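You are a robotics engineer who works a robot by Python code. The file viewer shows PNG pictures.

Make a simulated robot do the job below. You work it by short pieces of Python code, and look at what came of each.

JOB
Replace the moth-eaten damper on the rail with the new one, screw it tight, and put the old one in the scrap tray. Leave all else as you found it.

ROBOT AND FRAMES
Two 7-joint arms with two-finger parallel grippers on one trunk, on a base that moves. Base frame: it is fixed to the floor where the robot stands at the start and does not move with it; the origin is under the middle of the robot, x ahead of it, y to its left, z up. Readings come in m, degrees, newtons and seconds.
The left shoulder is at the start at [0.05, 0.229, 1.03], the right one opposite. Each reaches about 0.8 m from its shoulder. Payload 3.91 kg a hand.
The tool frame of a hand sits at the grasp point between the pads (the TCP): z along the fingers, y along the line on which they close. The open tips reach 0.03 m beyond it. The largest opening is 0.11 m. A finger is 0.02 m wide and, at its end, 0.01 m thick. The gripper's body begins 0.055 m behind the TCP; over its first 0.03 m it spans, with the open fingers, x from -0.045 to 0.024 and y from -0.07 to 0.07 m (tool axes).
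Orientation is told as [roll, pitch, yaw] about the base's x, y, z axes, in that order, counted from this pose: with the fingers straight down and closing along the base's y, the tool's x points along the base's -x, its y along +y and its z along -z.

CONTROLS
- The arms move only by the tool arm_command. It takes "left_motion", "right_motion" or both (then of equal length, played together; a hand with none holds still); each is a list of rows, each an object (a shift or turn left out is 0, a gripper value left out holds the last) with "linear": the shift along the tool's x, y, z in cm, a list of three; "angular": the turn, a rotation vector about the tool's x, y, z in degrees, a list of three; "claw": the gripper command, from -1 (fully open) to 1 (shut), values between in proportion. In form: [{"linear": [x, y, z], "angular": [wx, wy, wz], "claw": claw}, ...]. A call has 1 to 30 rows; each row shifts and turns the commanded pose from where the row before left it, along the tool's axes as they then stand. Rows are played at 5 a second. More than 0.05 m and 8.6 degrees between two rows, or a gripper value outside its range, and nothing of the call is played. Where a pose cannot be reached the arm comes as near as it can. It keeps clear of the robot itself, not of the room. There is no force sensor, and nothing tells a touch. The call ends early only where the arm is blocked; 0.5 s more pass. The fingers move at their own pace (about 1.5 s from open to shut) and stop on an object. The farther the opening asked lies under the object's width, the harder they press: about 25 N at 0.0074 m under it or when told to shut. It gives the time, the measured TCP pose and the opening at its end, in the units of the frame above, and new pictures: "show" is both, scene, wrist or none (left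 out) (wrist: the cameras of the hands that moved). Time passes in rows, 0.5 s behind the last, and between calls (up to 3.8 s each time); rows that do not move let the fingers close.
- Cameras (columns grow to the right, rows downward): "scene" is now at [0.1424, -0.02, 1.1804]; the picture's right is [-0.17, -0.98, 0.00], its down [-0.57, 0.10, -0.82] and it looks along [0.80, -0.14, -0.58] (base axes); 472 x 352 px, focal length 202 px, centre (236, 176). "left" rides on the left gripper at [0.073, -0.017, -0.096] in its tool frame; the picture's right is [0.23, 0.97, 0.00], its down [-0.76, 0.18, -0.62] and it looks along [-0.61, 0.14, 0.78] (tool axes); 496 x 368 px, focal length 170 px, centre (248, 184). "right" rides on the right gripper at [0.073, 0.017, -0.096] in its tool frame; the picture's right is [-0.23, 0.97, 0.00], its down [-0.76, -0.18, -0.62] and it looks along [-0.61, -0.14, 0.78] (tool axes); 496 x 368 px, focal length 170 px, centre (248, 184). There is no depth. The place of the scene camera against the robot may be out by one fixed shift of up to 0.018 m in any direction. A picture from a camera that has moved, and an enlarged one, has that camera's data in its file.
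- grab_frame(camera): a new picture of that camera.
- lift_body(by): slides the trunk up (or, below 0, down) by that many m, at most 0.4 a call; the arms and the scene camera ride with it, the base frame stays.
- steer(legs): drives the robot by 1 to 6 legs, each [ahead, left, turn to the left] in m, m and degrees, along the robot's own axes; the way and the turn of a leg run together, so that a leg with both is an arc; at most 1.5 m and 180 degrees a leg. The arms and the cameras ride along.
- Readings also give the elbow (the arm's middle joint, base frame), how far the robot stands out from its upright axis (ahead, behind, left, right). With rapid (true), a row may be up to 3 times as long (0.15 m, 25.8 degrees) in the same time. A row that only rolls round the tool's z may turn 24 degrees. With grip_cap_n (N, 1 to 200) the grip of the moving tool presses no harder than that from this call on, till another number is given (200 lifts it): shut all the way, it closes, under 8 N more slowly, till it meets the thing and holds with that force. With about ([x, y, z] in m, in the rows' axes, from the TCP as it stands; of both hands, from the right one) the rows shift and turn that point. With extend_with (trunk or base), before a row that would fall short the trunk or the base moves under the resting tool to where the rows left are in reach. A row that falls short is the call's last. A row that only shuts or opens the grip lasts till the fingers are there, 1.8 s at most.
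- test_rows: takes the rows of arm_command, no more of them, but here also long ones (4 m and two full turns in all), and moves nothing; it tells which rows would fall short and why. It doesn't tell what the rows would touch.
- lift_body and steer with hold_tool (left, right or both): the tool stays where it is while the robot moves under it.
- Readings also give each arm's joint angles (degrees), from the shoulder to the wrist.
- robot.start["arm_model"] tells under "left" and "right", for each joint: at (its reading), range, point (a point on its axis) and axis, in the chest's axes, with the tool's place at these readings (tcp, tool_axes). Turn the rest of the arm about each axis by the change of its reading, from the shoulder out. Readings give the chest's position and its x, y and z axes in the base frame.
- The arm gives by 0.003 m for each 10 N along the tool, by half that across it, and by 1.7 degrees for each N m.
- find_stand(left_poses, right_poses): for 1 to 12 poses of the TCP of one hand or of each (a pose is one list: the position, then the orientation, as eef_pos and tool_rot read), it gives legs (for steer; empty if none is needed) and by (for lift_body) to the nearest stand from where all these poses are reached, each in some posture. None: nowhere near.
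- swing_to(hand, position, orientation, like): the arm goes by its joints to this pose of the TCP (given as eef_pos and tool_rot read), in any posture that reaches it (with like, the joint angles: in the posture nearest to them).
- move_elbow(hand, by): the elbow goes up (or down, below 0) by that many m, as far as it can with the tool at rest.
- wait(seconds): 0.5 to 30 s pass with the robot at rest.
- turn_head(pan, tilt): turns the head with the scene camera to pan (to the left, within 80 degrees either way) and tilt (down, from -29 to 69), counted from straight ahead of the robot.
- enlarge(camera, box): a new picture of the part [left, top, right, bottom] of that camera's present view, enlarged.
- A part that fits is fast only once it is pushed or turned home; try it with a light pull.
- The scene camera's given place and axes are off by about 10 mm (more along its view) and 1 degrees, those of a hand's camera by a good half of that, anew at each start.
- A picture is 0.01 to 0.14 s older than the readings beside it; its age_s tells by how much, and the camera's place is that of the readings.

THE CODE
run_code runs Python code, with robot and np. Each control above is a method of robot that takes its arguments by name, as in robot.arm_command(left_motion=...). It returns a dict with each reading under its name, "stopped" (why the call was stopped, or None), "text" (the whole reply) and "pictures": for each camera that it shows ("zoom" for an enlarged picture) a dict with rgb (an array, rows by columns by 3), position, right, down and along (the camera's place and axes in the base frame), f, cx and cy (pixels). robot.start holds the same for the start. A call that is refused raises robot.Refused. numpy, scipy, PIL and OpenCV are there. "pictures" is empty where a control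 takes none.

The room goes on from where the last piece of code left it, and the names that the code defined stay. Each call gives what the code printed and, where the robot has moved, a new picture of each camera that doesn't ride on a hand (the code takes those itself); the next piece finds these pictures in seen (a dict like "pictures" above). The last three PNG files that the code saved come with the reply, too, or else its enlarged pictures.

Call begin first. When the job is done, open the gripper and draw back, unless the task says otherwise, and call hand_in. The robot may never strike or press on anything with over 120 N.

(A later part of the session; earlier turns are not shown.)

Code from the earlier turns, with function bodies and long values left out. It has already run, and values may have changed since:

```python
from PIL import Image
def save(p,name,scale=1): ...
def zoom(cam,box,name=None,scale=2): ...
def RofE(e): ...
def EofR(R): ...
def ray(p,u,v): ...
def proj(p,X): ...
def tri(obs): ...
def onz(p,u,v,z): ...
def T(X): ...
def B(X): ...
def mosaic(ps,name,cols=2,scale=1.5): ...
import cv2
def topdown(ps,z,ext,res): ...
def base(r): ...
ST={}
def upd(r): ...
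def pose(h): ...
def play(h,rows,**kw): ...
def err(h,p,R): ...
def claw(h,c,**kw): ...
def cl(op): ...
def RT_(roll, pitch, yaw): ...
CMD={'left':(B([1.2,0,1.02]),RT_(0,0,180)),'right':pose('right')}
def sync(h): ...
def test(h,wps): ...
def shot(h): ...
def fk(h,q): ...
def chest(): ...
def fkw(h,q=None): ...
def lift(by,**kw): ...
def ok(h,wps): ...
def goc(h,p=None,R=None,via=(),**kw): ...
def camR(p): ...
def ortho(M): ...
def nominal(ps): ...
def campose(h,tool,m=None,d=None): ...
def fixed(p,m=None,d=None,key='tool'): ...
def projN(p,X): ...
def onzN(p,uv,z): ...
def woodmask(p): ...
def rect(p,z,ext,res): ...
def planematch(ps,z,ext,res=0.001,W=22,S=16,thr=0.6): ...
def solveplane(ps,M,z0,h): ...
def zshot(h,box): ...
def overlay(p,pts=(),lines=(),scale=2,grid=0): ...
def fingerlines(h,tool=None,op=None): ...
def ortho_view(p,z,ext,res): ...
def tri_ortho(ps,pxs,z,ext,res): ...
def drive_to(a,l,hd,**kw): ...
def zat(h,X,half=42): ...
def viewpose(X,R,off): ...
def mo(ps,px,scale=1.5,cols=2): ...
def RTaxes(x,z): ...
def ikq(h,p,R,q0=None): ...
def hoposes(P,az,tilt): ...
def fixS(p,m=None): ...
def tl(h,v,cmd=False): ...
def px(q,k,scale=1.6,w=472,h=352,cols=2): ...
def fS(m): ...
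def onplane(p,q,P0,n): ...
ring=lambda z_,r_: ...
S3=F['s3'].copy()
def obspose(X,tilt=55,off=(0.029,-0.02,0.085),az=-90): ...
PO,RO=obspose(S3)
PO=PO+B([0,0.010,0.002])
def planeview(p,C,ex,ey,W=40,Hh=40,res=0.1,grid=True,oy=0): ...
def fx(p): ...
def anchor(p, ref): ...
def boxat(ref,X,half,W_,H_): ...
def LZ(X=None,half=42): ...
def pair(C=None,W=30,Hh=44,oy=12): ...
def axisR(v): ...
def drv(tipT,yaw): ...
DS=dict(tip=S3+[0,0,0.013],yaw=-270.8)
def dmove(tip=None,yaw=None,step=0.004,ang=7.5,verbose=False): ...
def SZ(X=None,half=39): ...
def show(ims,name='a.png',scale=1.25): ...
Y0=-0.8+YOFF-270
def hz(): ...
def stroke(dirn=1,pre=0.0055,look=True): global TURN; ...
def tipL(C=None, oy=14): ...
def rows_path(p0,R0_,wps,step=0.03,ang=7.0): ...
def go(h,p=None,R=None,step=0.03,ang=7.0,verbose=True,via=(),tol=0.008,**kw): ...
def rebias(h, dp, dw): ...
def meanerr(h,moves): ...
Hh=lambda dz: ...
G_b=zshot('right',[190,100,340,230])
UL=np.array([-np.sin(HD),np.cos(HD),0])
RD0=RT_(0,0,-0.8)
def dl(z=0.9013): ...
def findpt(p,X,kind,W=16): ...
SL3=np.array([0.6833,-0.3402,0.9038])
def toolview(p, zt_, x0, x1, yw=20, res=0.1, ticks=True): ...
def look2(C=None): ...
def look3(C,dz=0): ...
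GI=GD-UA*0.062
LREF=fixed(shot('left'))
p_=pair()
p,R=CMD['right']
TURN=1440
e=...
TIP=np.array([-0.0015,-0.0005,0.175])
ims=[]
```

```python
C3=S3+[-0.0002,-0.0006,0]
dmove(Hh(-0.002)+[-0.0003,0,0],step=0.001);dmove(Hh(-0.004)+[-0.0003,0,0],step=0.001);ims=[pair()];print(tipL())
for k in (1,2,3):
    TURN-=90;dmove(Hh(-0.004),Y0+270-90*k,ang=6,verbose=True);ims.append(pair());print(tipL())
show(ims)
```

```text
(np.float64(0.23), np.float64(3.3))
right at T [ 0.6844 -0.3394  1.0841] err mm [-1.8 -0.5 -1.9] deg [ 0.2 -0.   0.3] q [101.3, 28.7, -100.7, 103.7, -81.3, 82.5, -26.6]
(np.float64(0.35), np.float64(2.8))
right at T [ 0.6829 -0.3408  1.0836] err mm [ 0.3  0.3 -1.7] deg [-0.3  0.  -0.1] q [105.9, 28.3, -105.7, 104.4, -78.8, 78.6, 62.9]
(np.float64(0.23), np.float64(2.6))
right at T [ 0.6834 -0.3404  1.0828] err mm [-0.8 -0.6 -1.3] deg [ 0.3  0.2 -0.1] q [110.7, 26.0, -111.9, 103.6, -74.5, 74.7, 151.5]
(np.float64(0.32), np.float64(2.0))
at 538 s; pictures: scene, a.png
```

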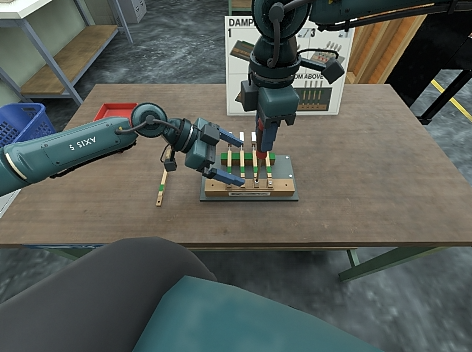

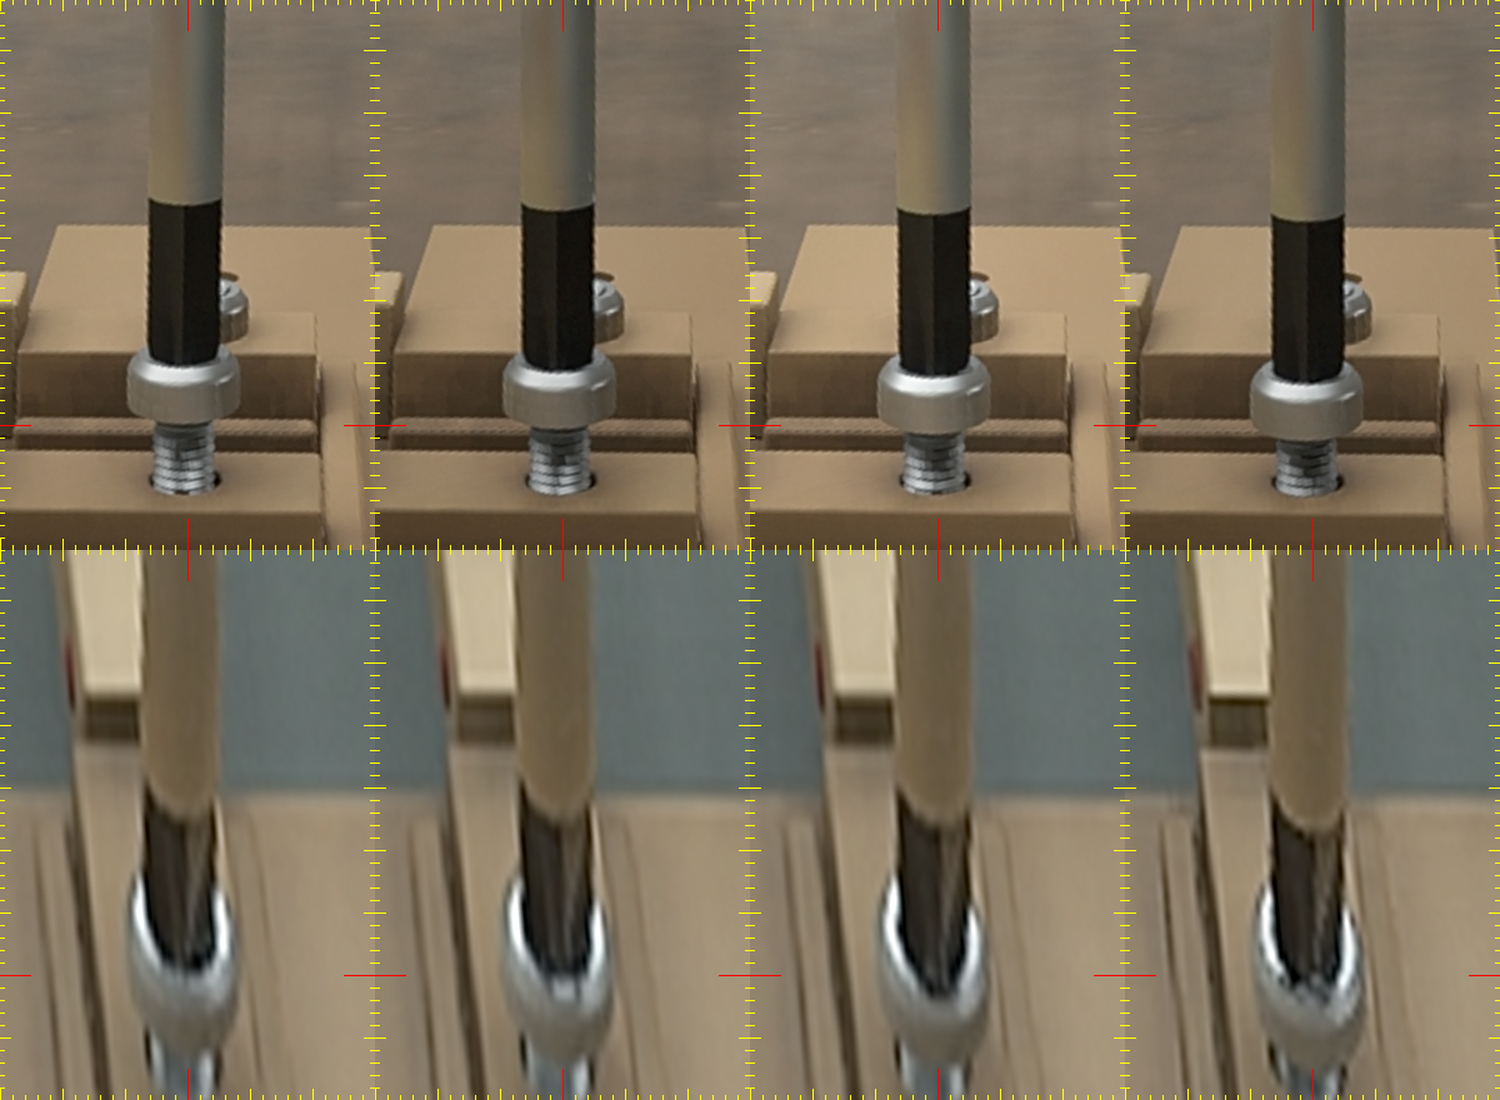

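```python
dmove(Hh(0.008))
ims=[]
for k in range(3):
    s_=stroke(-1,pre=0.0048);ims+=[s_[0],s_[2]]
show(ims,scale=0.85);print(TURN,ST['right_opening'])
```

```text
right at T [ 0.6826 -0.3404  1.0814] err mm [ 0.  -0.5 -1.8] deg [0.  0.1 0.1] q [108.0, 27.1, -109.0, 103.8, -76.7, 76.7, 152.2]
right at T [ 0.6824 -0.3409  1.0795] err mm [ 0.2 -0.1 -1.1] deg [ 0.1  0.2 -0.3] q [104.6, 28.0, -104.8, 103.8, -79.4, 79.9, 152.7]
right at T [ 0.6835 -0.3403  1.0795] err mm [-0.9 -0.6 -2.2] deg [0.1 0.1 0.1] q [102.1, 28.3, -102.0, 103.7, -81.2, 82.1, 153.4]
360 0.0329
at 595 s; pictures: scene, a.png
```

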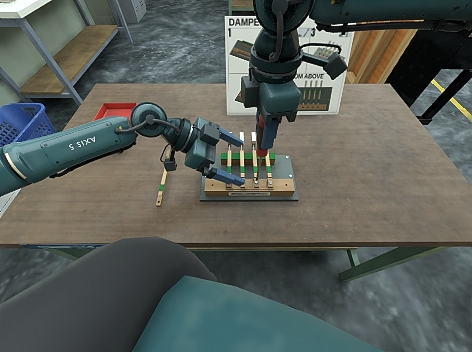

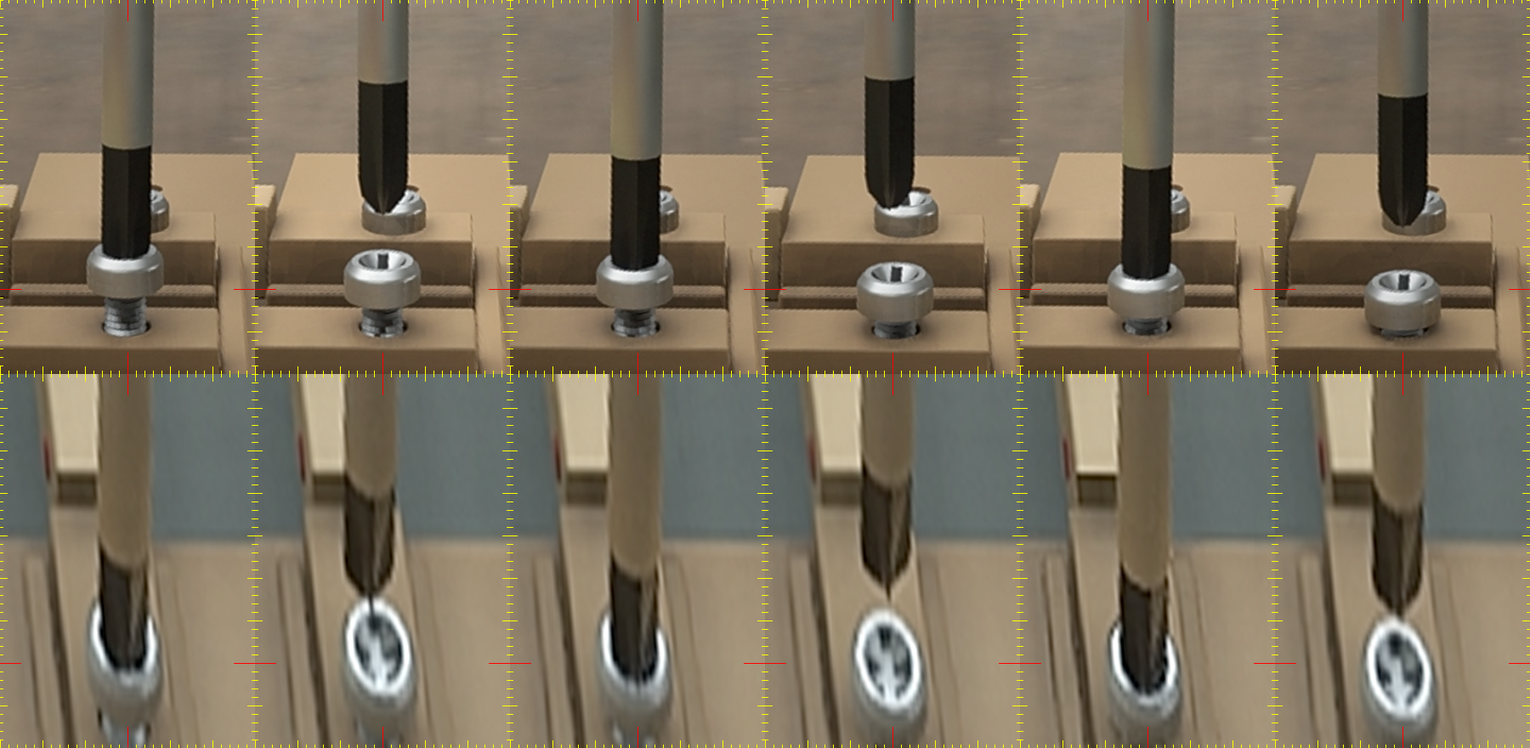

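```python
dmove(Hh(0.008),Y0+275,ang=8.3)
dmove(Hh(0));dmove(Hh(-0.005),step=0.002);ims=[pair()]
for d_ in (180,90):
    TURN-=d_;dmove(Hh(-0.005),Y0+TURN-90,verbose=True);ims.append(pair());print(tipL())
dmove(Hh(0.008));ims.append(pair())
show(ims);print(TURN,ST['right_opening'])
save(zshot('right',[215,85,305,152]),'b.png',1.5)
```

```text
right at T [ 0.683  -0.34    1.0785] err mm [ 0.1 -0.5 -2.1] deg [-0.  -0.  -0.2] q [97.9, 29.3, -96.8, 104.1, -84.4, 85.3, 63.8]
(np.float64(0.17), np.float64(-2.9))
right at T [ 0.6835 -0.3413  1.0784] err mm [-0.9  0.3 -2.4] deg [0.1 0.3 0.2] q [99.1, 28.9, -98.8, 103.9, -83.5, 84.2, 154.0]
(np.float64(0.4), np.float64(-2.9))
90 0.0329
at 613 s; pictures: scene, a.png, b.png
```

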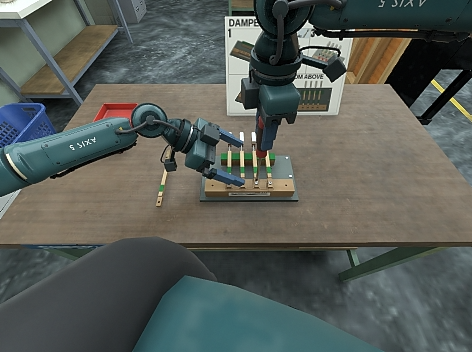

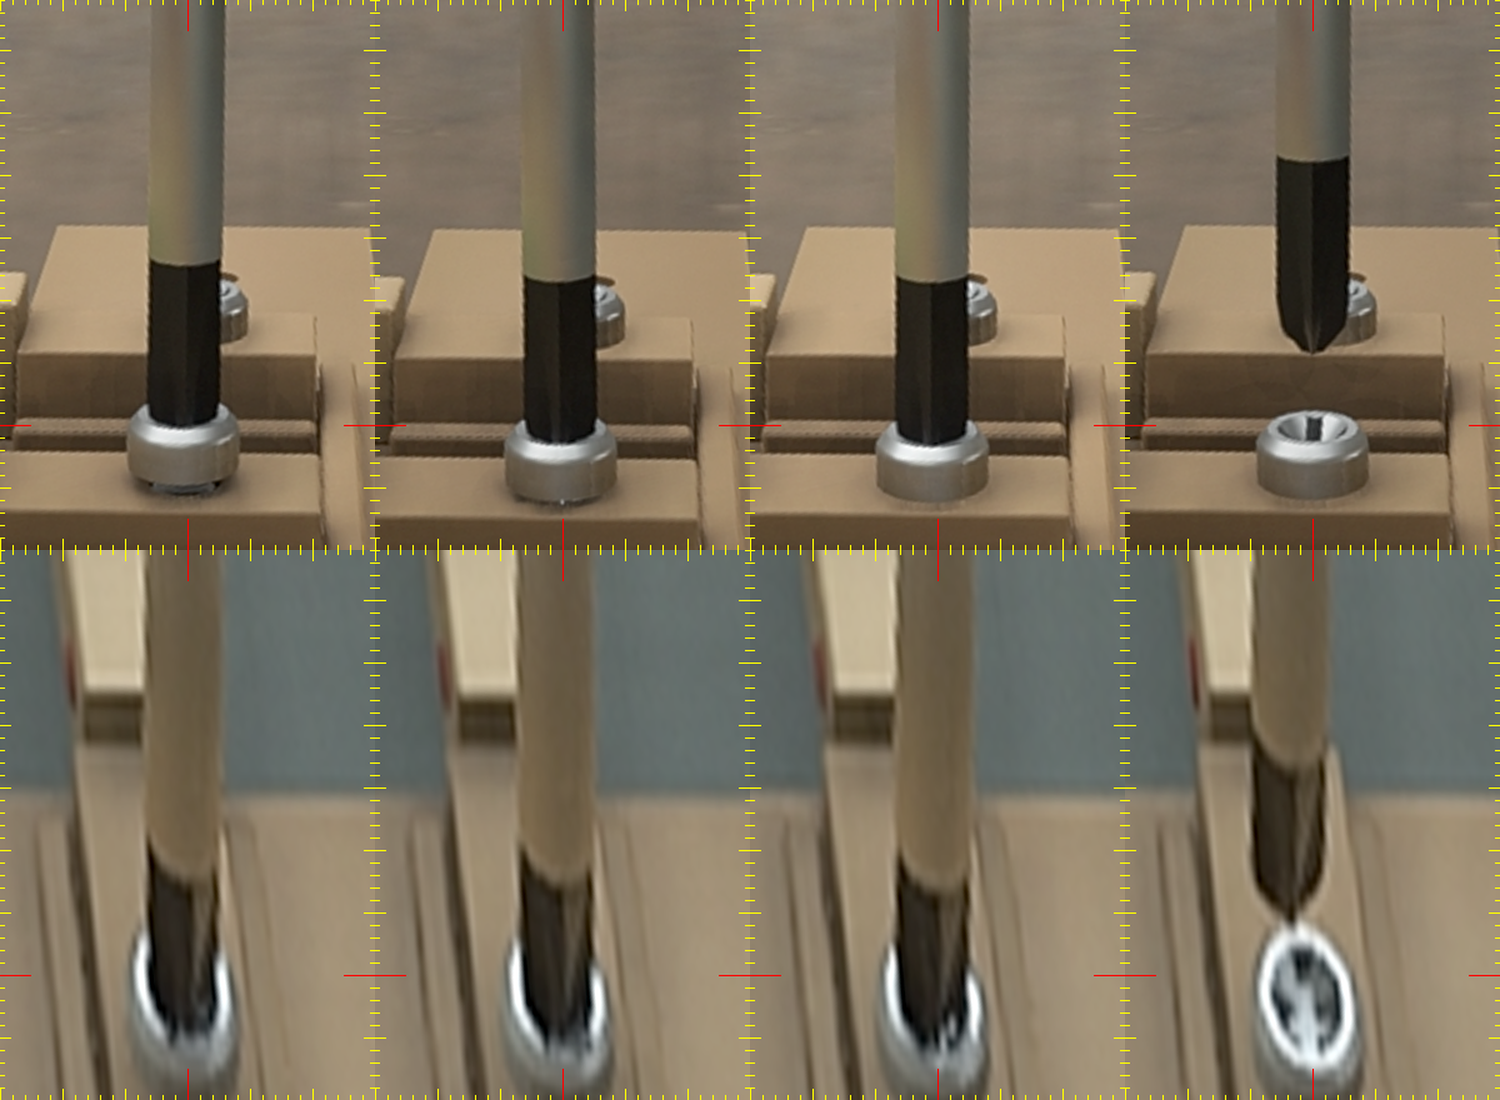

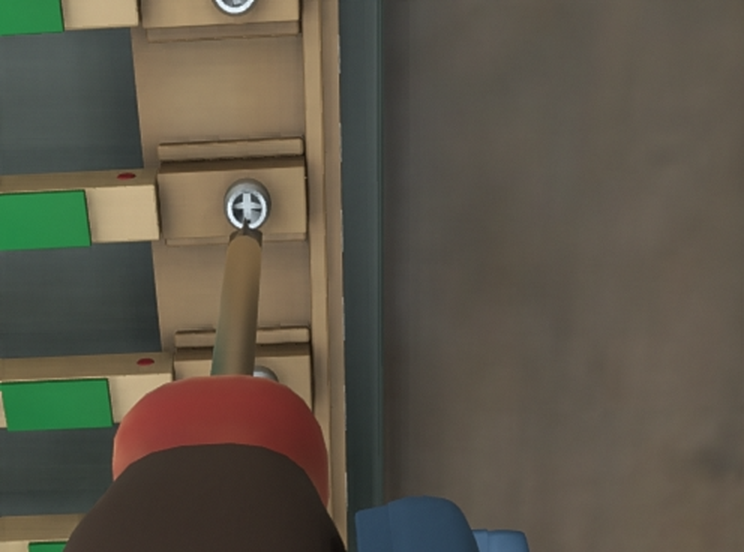

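```python
dmove(Hh(0.008),Y0+182,ang=8.3)
dmove(Hh(0));dmove(Hh(-0.0058),step=0.002)
def tcheck():
    e=err('right',*CMD['right']);w=zshot('right',[222,100,278,150])
    print('yaw',round(DS['yaw']-Y0,1),'err yaw',np.round(e[1][2],2),'z',np.round(e[0][2]*1000,1),'open',ST['right_opening'],tipL())
    return (pair(W=20,Hh=26,oy=5)[0],np.array(Image.fromarray(np.asarray(w['rgb']).astype(np.uint8)).crop((100,0,400,368)).resize((200,245))))
ims=[tcheck()]
for k in range(1,6):
    dmove(yaw=Y0+180-15*k,ang=3);ims.append(tcheck())
show(ims,scale=1.25)
```

```text
yaw 182.0 err yaw 0.17 z -2.7 open 0.0329 (np.float64(0.23), np.float64(-2.8))
yaw 165.0 err yaw -0.23 z -2.7 open 0.0329 (np.float64(0.28), np.float64(-2.9))
yaw 150.0 err yaw -0.03 z -2.6 open 0.0329 (np.float64(0.18), np.float64(-3.0))
yaw 135.0 err yaw -0.13 z -2.7 open 0.0329 (np.float64(0.42), np.float64(-3.1))
yaw 120.0 err yaw 0.07 z -2.7 open 0.0329 (np.float64(0.54), np.float64(-3.1))
yaw 105.0 err yaw -0.03 z -2.1 open 0.0329 (np.float64(0.27), np.float64(-3.0))
at 627 s; pictures: scene, a.png
```

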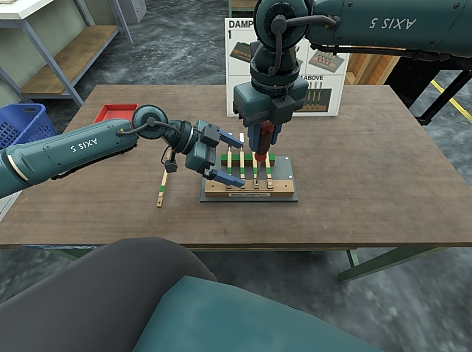

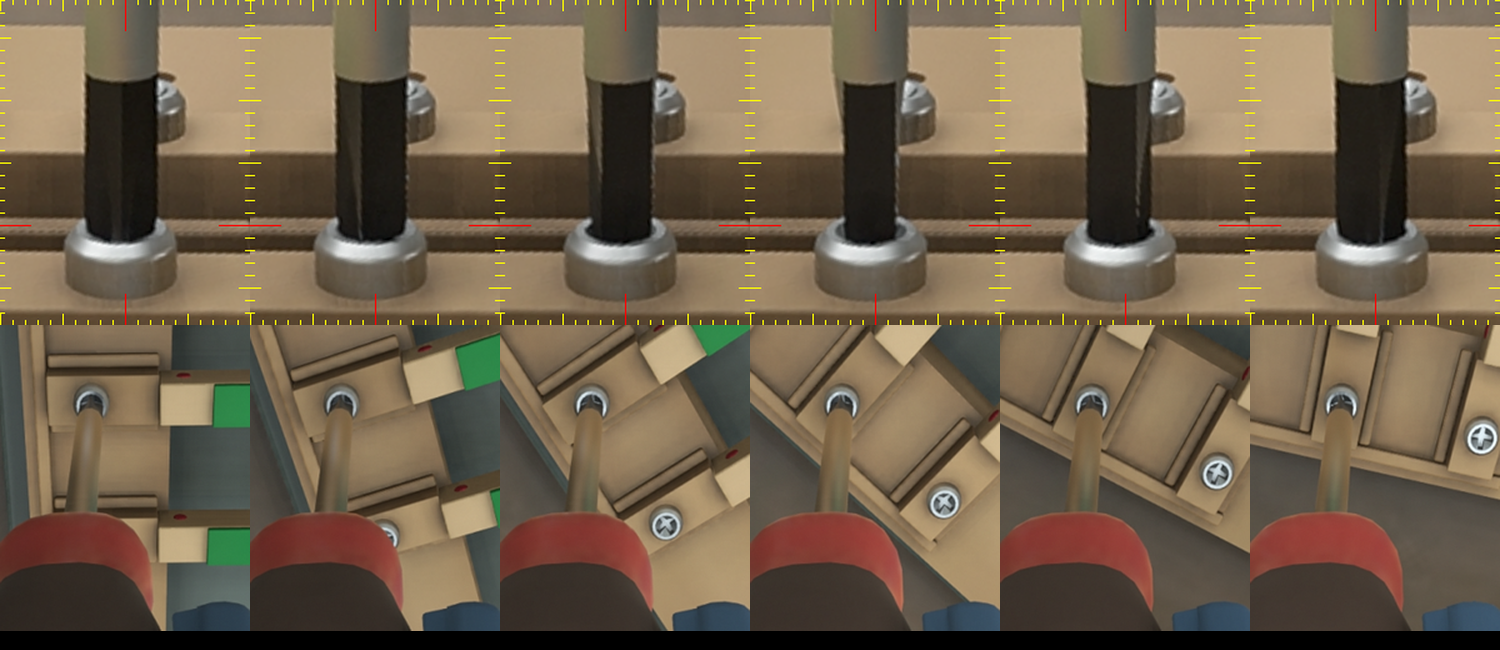

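```python
TURN=0
ims=[]
for y in (97,89,81,73):
    dmove(Hh(-0.0058),yaw=Y0+y,ang=2);ims.append(tcheck())
    if err('right',*CMD['right'])[1][2]<-0.9 or ST['right_opening']>0.0336 or tipL()[1]>-2.5: print('resistance');break
show(ims,scale=1.5)
```

```text
yaw 97.0 err yaw -0.33 z -2.4 open 0.0329 (np.float64(0.34), np.float64(-3.1))
yaw 89.0 err yaw -0.43 z -2.7 open 0.0329 (np.float64(0.48), np.float64(-3.3))
yaw 81.0 err yaw -0.33 z -2.6 open 0.0329 (np.float64(0.42), np.float64(-3.1))
yaw 73.0 err yaw -0.33 z -2.6 open 0.0329 (np.float64(0.53), np.float64(-3.2))
at 631 s; pictures: scene, a.png
```

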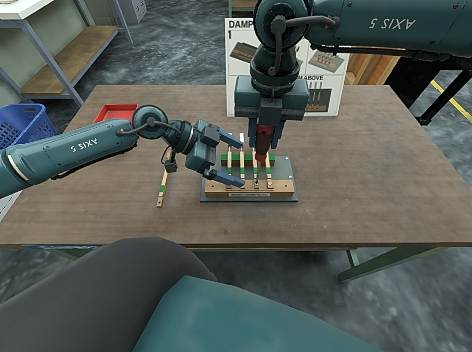

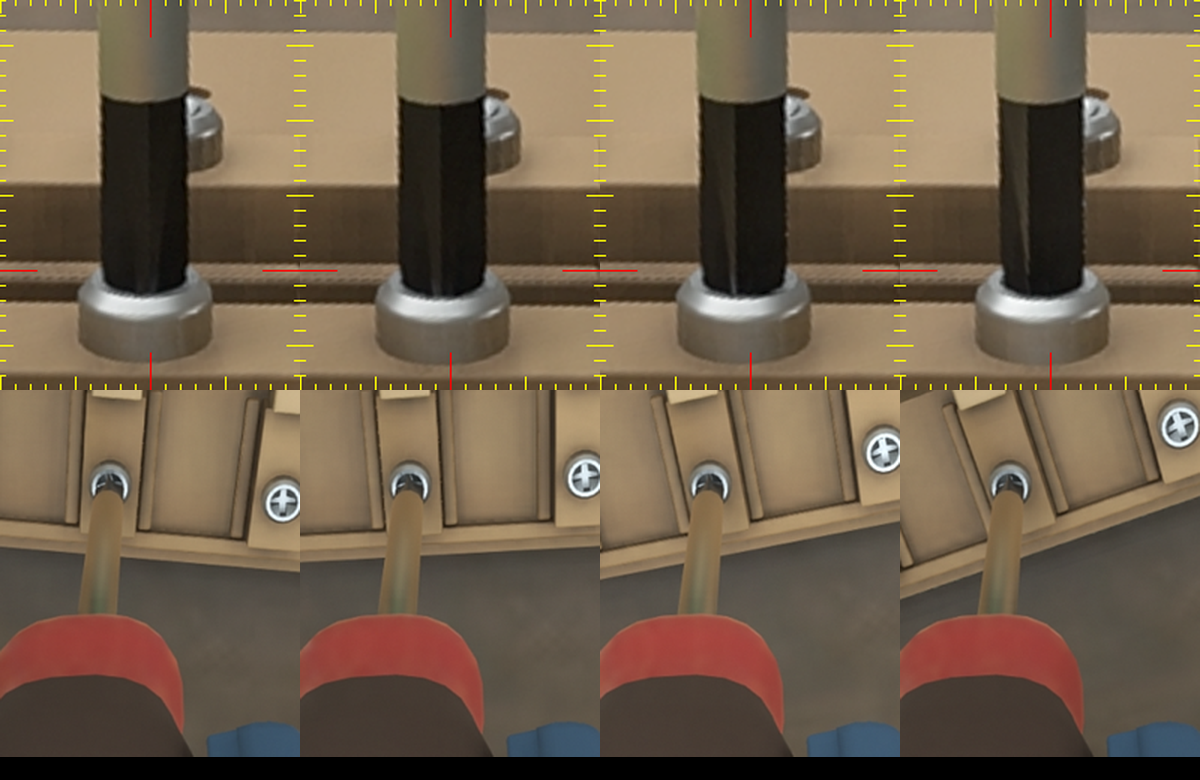

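```python
def crossview():
    w=fixed(zat('right',B(S3),42));return planeview(w,S3,[0,-1,0],[1,0,0],24,30,0.06)
def headview():
    return planeview(LZ(S3),S3,[-1,0,0],[0,0,1],24,30,0.06,oy=0)
dmove(yaw=Y0+75);dmove(Hh(0.014),step=0.003)
mosaic([crossview(),headview()],'a.png',scale=1.4);tcheck();
```

```text
yaw 75.0 err yaw 0.27 z 1.2 open 0.0329 (np.float64(0.07), np.float64(13.0))
at 633 s; pictures: scene, a.png
```

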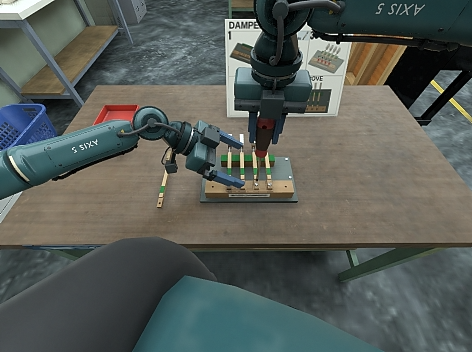

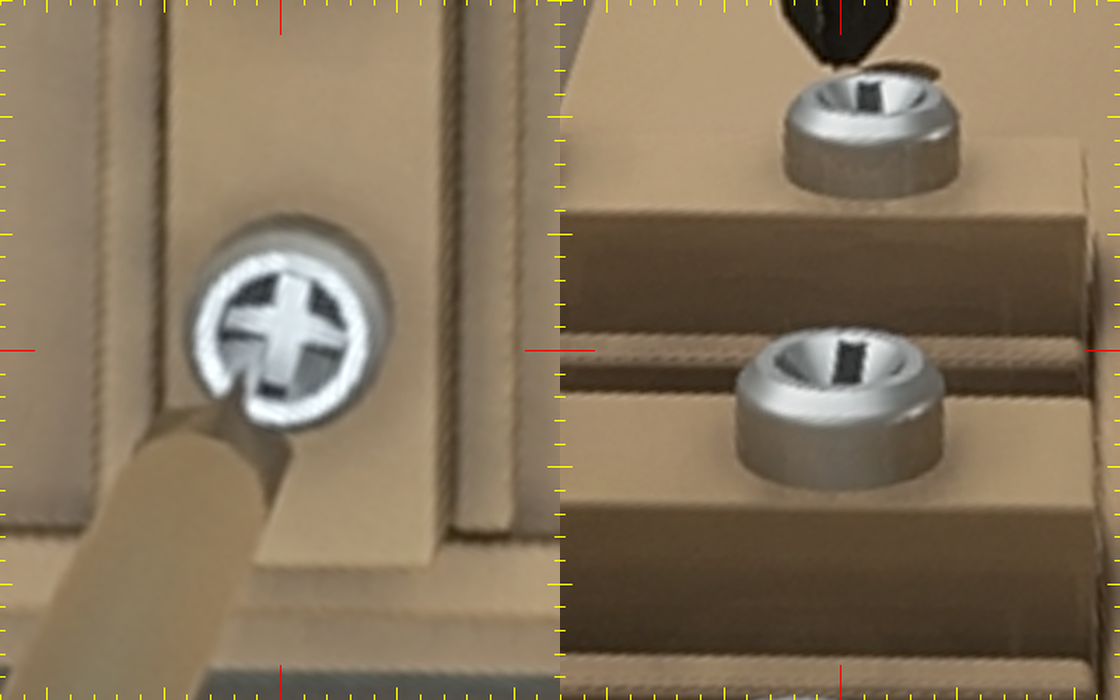

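```python
dmove(Hh(0.002),Y0+78);dmove(Hh(-0.0058),step=0.002)
def tcheck():
    e=err('right',*CMD['right']);w=zshot('right',[222,100,278,150])
    print('yaw',round(DS['yaw']-Y0,1),'err yaw',np.round(e[1][2],2),'z',np.round(e[0][2]*1000,1),'open',ST['right_opening'],tipL())
    return (pair(W=20,Hh=26,oy=5)[0],np.array(Image.fromarray(np.asarray(w['rgb']).astype(np.uint8)).crop((130,80,290,368)).resize((200,360),Image.LANCZOS)))
ims=[tcheck()]
for y in (70,62,54,46):
    dmove(yaw=Y0+y,ang=2);ims.append(tcheck())
    if err('right',*CMD['right'])[1][2]<-0.9 or ST['right_opening']>0.0336 or tipL()[1]>-2.5: print('resistance');break
show(ims,scale=1.5)
```

```text
yaw 78.0 err yaw 0.07 z -2.9 open 0.0329 (np.float64(0.17), np.float64(-3.1))
yaw 70.0 err yaw -0.33 z -2.2 open 0.0329 (np.float64(0.36), np.float64(-3.0))
yaw 62.0 err yaw -0.43 z -2.9 open 0.0329 (np.float64(0.24), np.float64(-3.1))
yaw 54.0 err yaw -0.63 z -2.9 open 0.0329 (np.float64(0.21), np.float64(-3.1))
yaw 46.0 err yaw -0.73 z -1.9 open 0.0329 (np.float64(0.46), np.float64(-3.2))
at 640 s; pictures: scene, a.png
```

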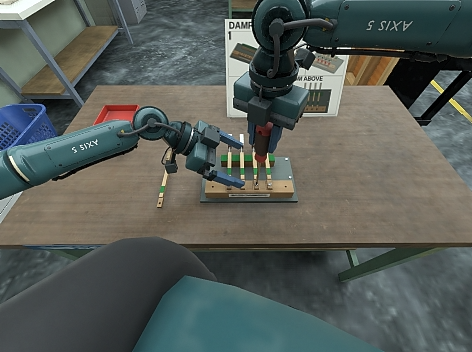

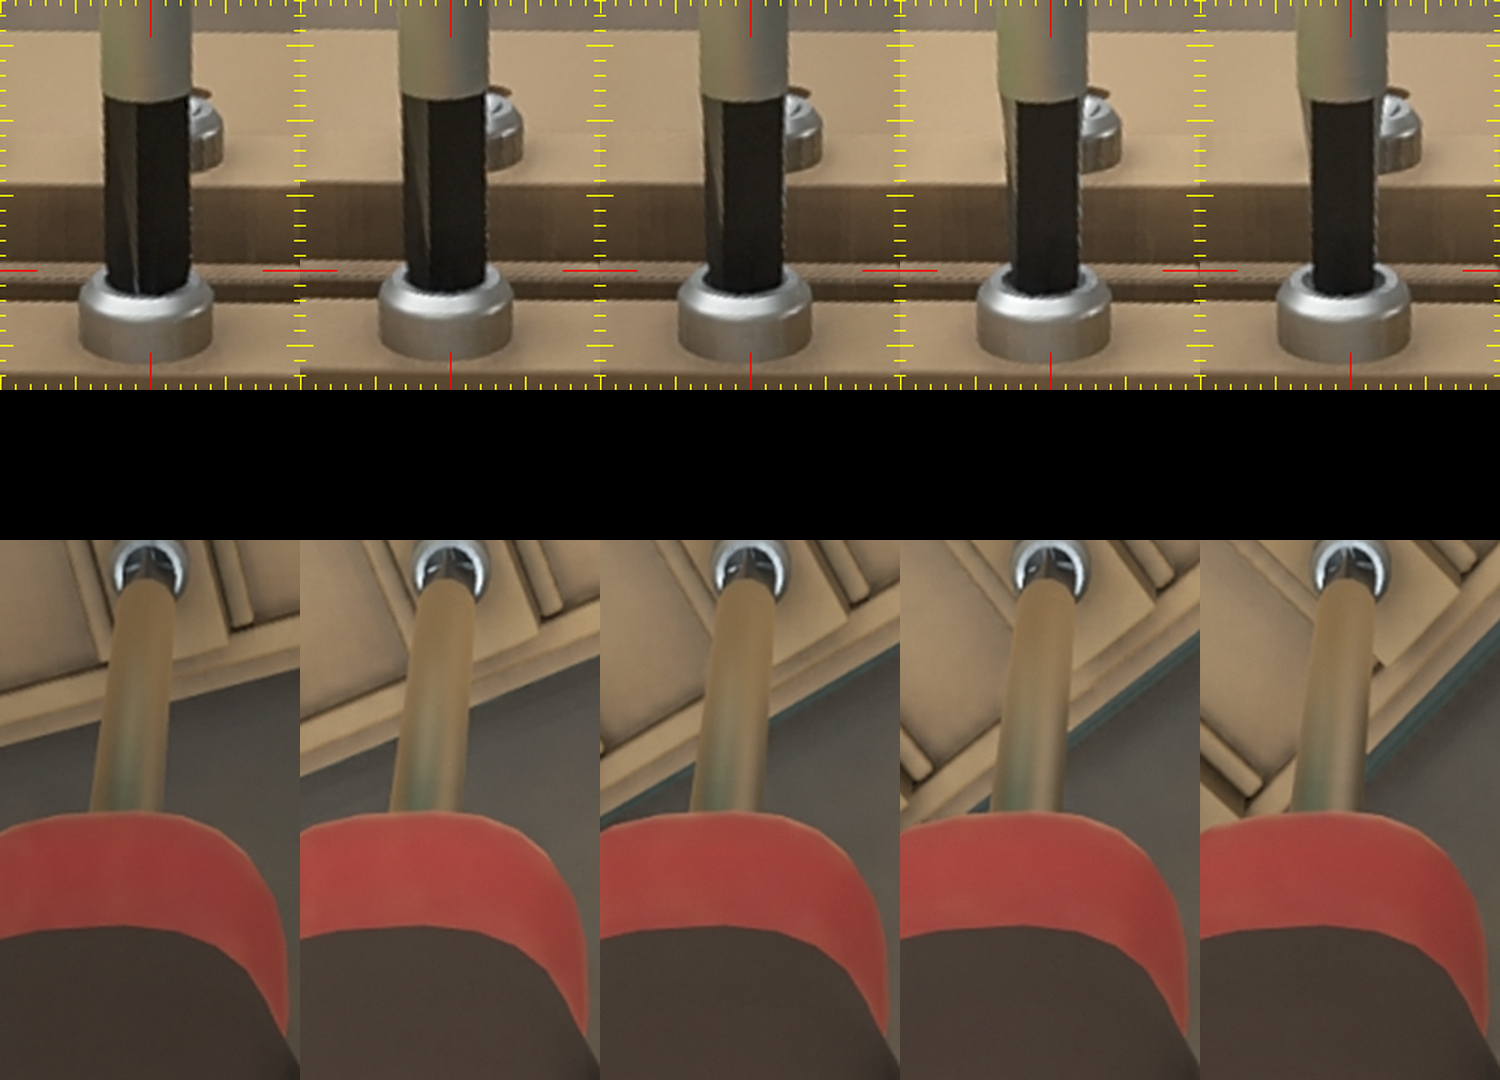

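```python
ims=[]
for y in (40,34,28):
    dmove(yaw=Y0+y,ang=2);ims.append(tcheck())
    if err('right',*CMD['right'])[1][2]<-1.0 or ST['right_opening']>0.0334 or tipL()[1]>-2.6: print('firm');break
show(ims,scale=1.3)
```

```text
yaw 40.0 err yaw -0.63 z -1.9 open 0.0329 (np.float64(0.55), np.float64(-3.2))
yaw 34.0 err yaw -0.33 z -3.4 open 0.0329 (np.float64(0.46), np.float64(-3.2))
yaw 28.0 err yaw -0.73 z -3.4 open 0.0329 (np.float64(0.27), np.float64(-3.1))
at 642 s; pictures: scene, a.png
```

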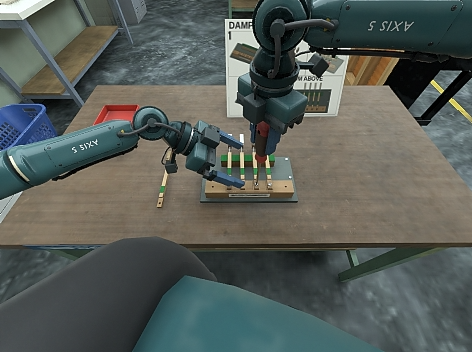

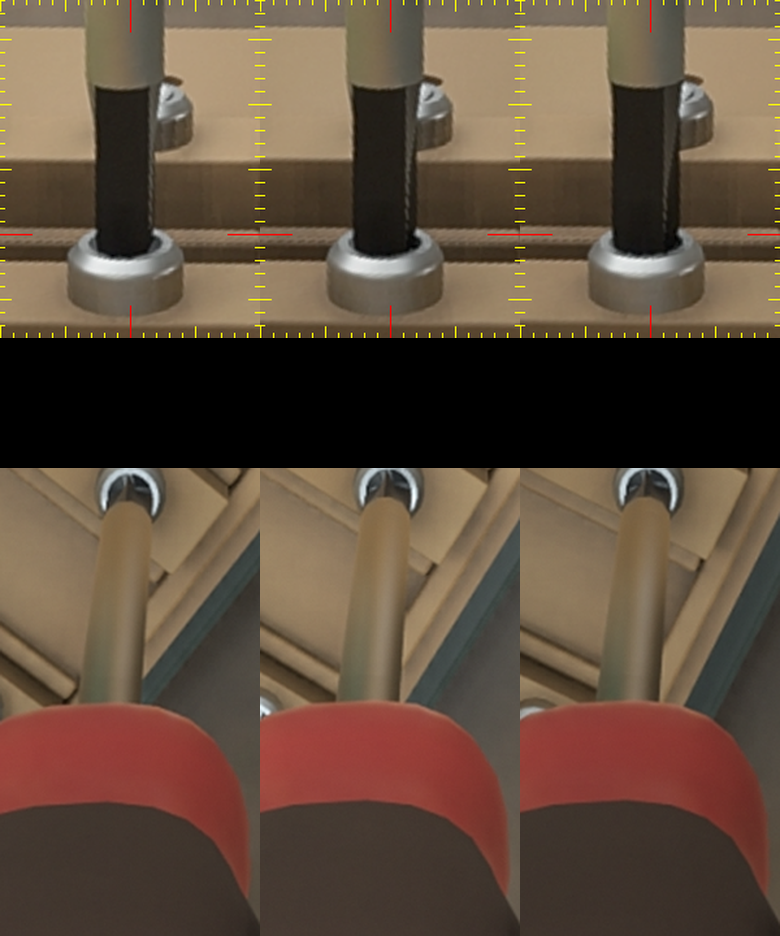

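```python
dmove(yaw=Y0+30);dmove(Hh(0.016),step=0.003)
mosaic([crossview(),headview()],'a.png',scale=1.4);tcheck();
```

```text
yaw 30.0 err yaw 0.27 z -0.0 open 0.0329 (np.float64(0.06), np.float64(15.7))
at 645 s; pictures: scene, a.png
```

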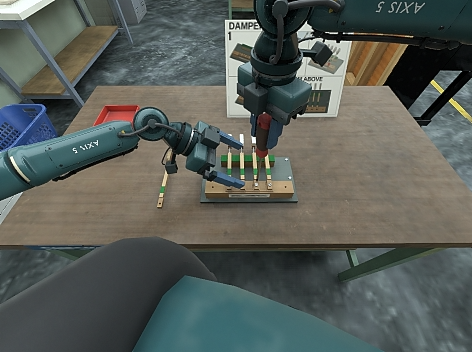

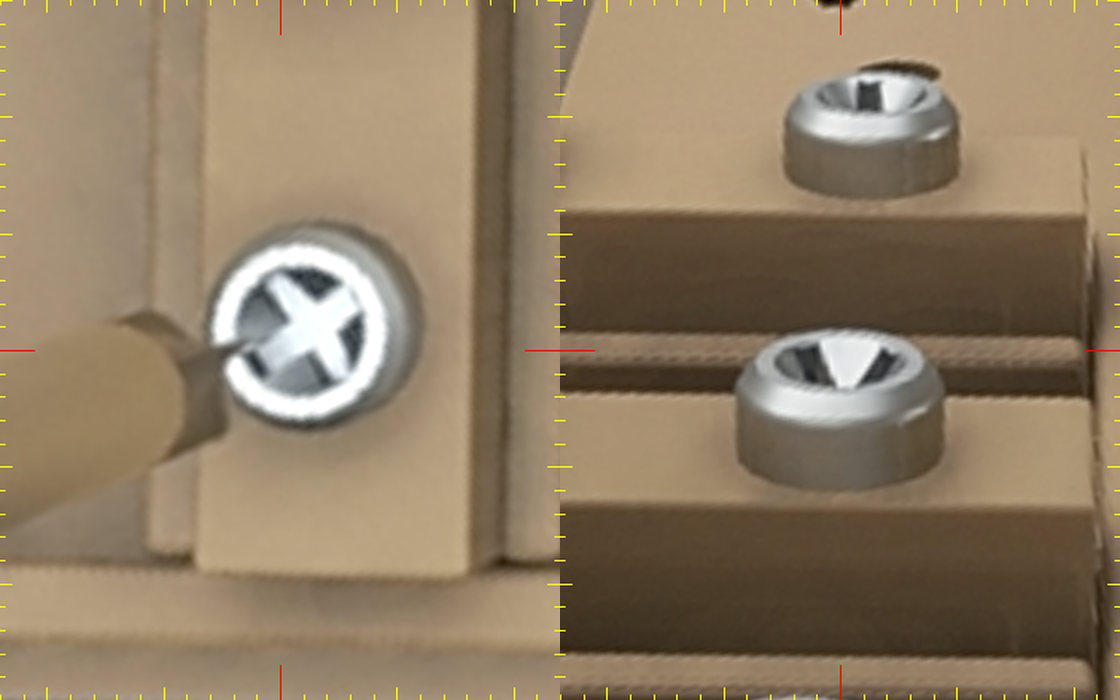

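```python
dmove(Hh(0.05),step=0.01)
def hv(key,dl_):
    goc('left',PO+B(UL*dl_),RO,step=0.012,verbose=False)
    ref=dict(LREF);ref['position']=LREF['position']+B(UL*dl_);C=S3+UL*dl_
    z_=anchor(zshot('left',boxat(ref,C,42,496,368)),ref)
    return planeview(z_,C,[-1,0,0],[0,0,1],16,20,0.04,oy=-1,grid=False)
HV=[hv('s3',0),hv('s2',0.036),hv('s1',0.072),hv('s3',0)]
def prof(im):
    g=im.astype(float);sat=(g[...,0]-g[...,2])/(g.mean(-1))
    m=cv2.GaussianBlur(sat,(0,0),2)<0.17
    n,lab,st,ce=cv2.connectedComponentsWithStats(m.astype(np.uint8));k=lab[250,200] or 1+np.argmax(st[1:,4]);x,y,w,h,_=st[k];xc=x+w//2
    L=g.mean(-1);col=L[:,xc-25:xc+25].mean(1);d=np.gradient(cv2.GaussianBlur(col[:,None],(0,0),1.5)[:,0])
    def pk(a,b,s):
        i=a+np.argmax(s*d[a:b]);v=s*d[i-1:i+2];return i+0.5*(v[0]-v[2])/(v[0]-2*v[1]+v[2])
    sc=sat[:,xc-25:xc+25].mean(1);top=next(i for i in range(y-12,y+20) if sc[i]<0.25)
    edge=pk(y+h+3,min(y+h+45,495),-1)
    return w*0.04,top,round(edge,1),round((edge-top)*0.04,2),round((edge-(y+h))*0.04,2)
for im in HV:
    try: print(prof(im))
    except Exception as ex: print(ex)
mosaic(HV,'a.png',cols=4,scale=1)
```

```text
(np.float64(8.64), 201, np.float64(353.9), np.float64(6.12), np.float64(1.56))
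(np.float64(8.72), 224, np.float64(398.2), np.float64(6.97), np.float64(1.97))
(np.float64(8.8), 210, np.float64(327.9), np.float64(4.72), np.float64(0.24))
(np.float64(8.56), 236, np.float64(367.6), np.float64(5.27), np.float64(0.71))
at 650 s; pictures: scene, a.png
```

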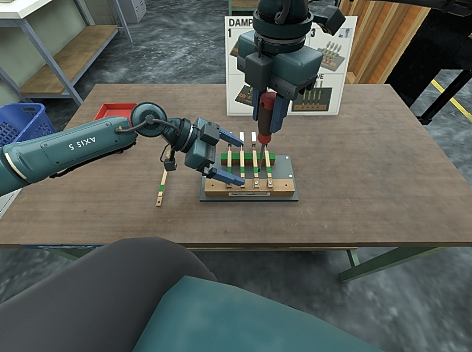

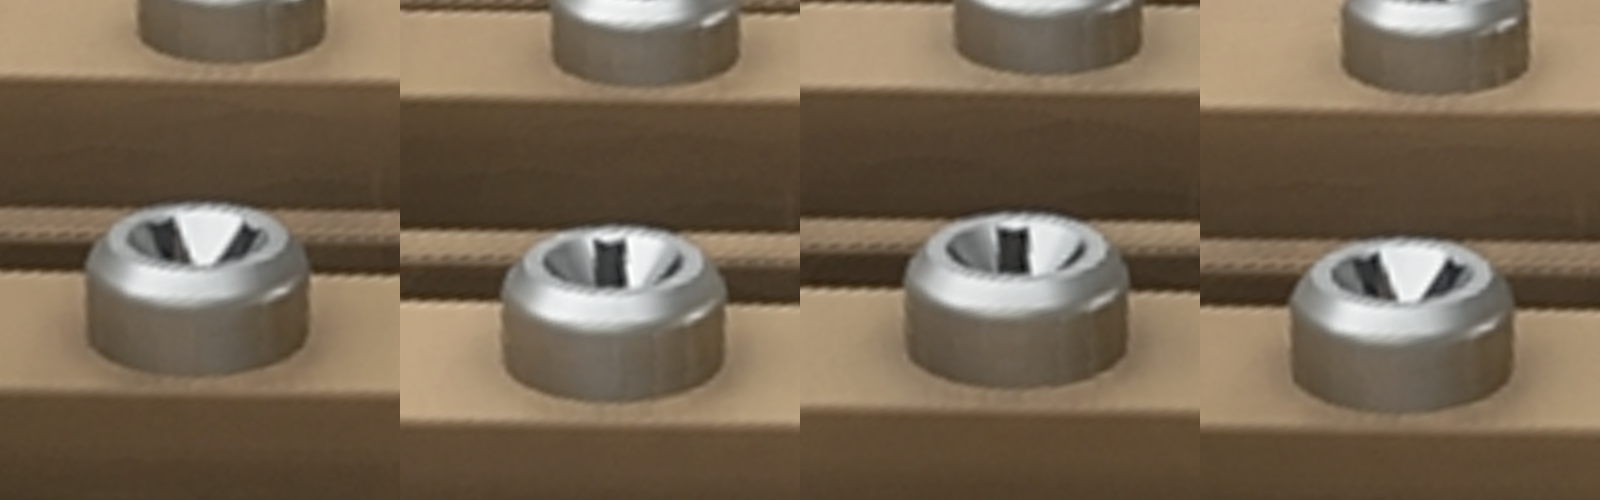

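```python
goc('left',PO,RO,verbose=False)
dmove(Hh(0.010),Y0+128,step=0.01);dmove(Hh(0.001));dmove(Hh(-0.0062),step=0.002)
def tcheck():
    e=err('right',*CMD['right']);w=zshot('right',[222,92,278,142])
    print('yaw',round(DS['yaw']-Y0,1),'err yaw',np.round(e[1][2],2),'z',np.round(e[0][2]*1000,1),'open',ST['right_opening'],tipL())
    return (pair(W=20,Hh=26,oy=5)[0],np.array(Image.fromarray(np.asarray(w['rgb']).astype(np.uint8)).crop((150,100,270,256)).resize((200,260),Image.LANCZOS)))
ims=[tcheck()]
for y in (122,118,114,110,106):
    dmove(yaw=Y0+y,ang=2);ims.append(tcheck())
    if err('right',*CMD['right'])[1][2]<-1.1 or ST['right_opening']>0.0334 or tipL()[1]>-2.6: print('firm');break
show(ims,scale=1.3)
```

```text
yaw 128.0 err yaw -0.03 z -4.1 open 0.0329 (np.float64(0.51), np.float64(-4.6))
yaw 122.0 err yaw -0.23 z -4.1 open 0.0329 (np.float64(0.45), np.float64(-4.5))
yaw 118.0 err yaw -0.83 z -4.1 open 0.0326 (np.float64(0.36), np.float64(-4.5))
yaw 114.0 err yaw -0.83 z -4.1 open 0.0326 (np.float64(0.39), np.float64(-4.6))
yaw 110.0 err yaw -0.93 z -4.0 open 0.0331 (np.float64(0.38), np.float64(-4.6))
yaw 106.0 err yaw -0.53 z -2.7 open 0.0323 (np.float64(0.39), np.float64(-4.5))
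at 659 s; pictures: scene, a.png
```

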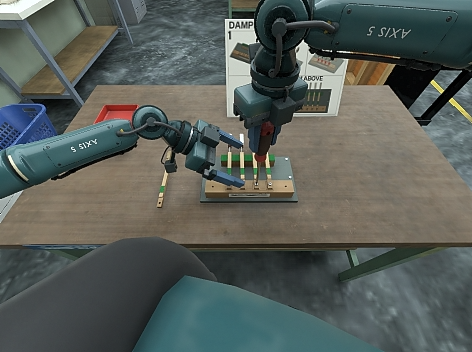

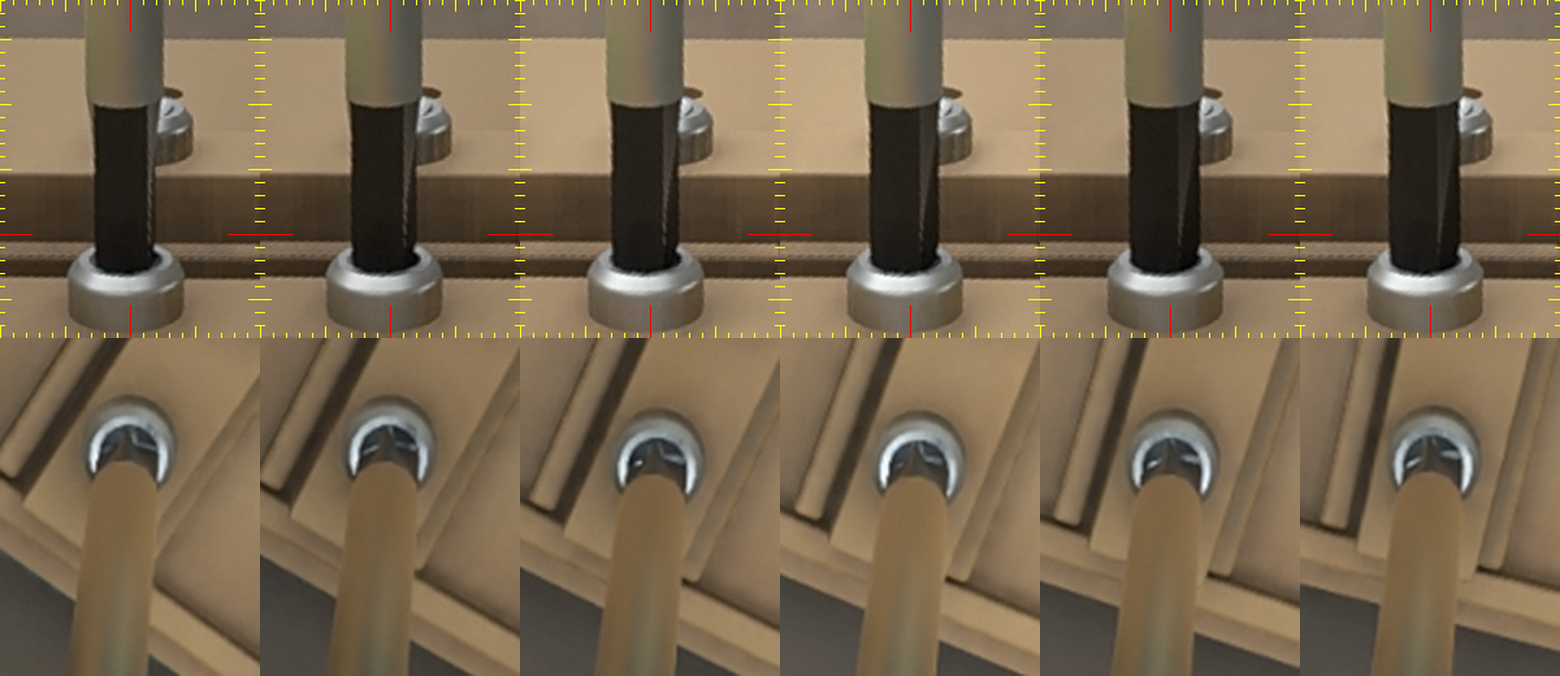

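```python
dmove(yaw=Y0+109);dmove(Hh(0.018),step=0.003)
GW2=zshot('right',[190,100,340,230])
mosaic([crossview(),headview(),G_b,GW2],'a.png',scale=1.2);tcheck();
```

```text
yaw 109.0 err yaw -0.33 z -0.5 open 0.0321 (np.float64(-0.96), np.float64(17.0))
at 662 s; pictures: scene, a.png
```

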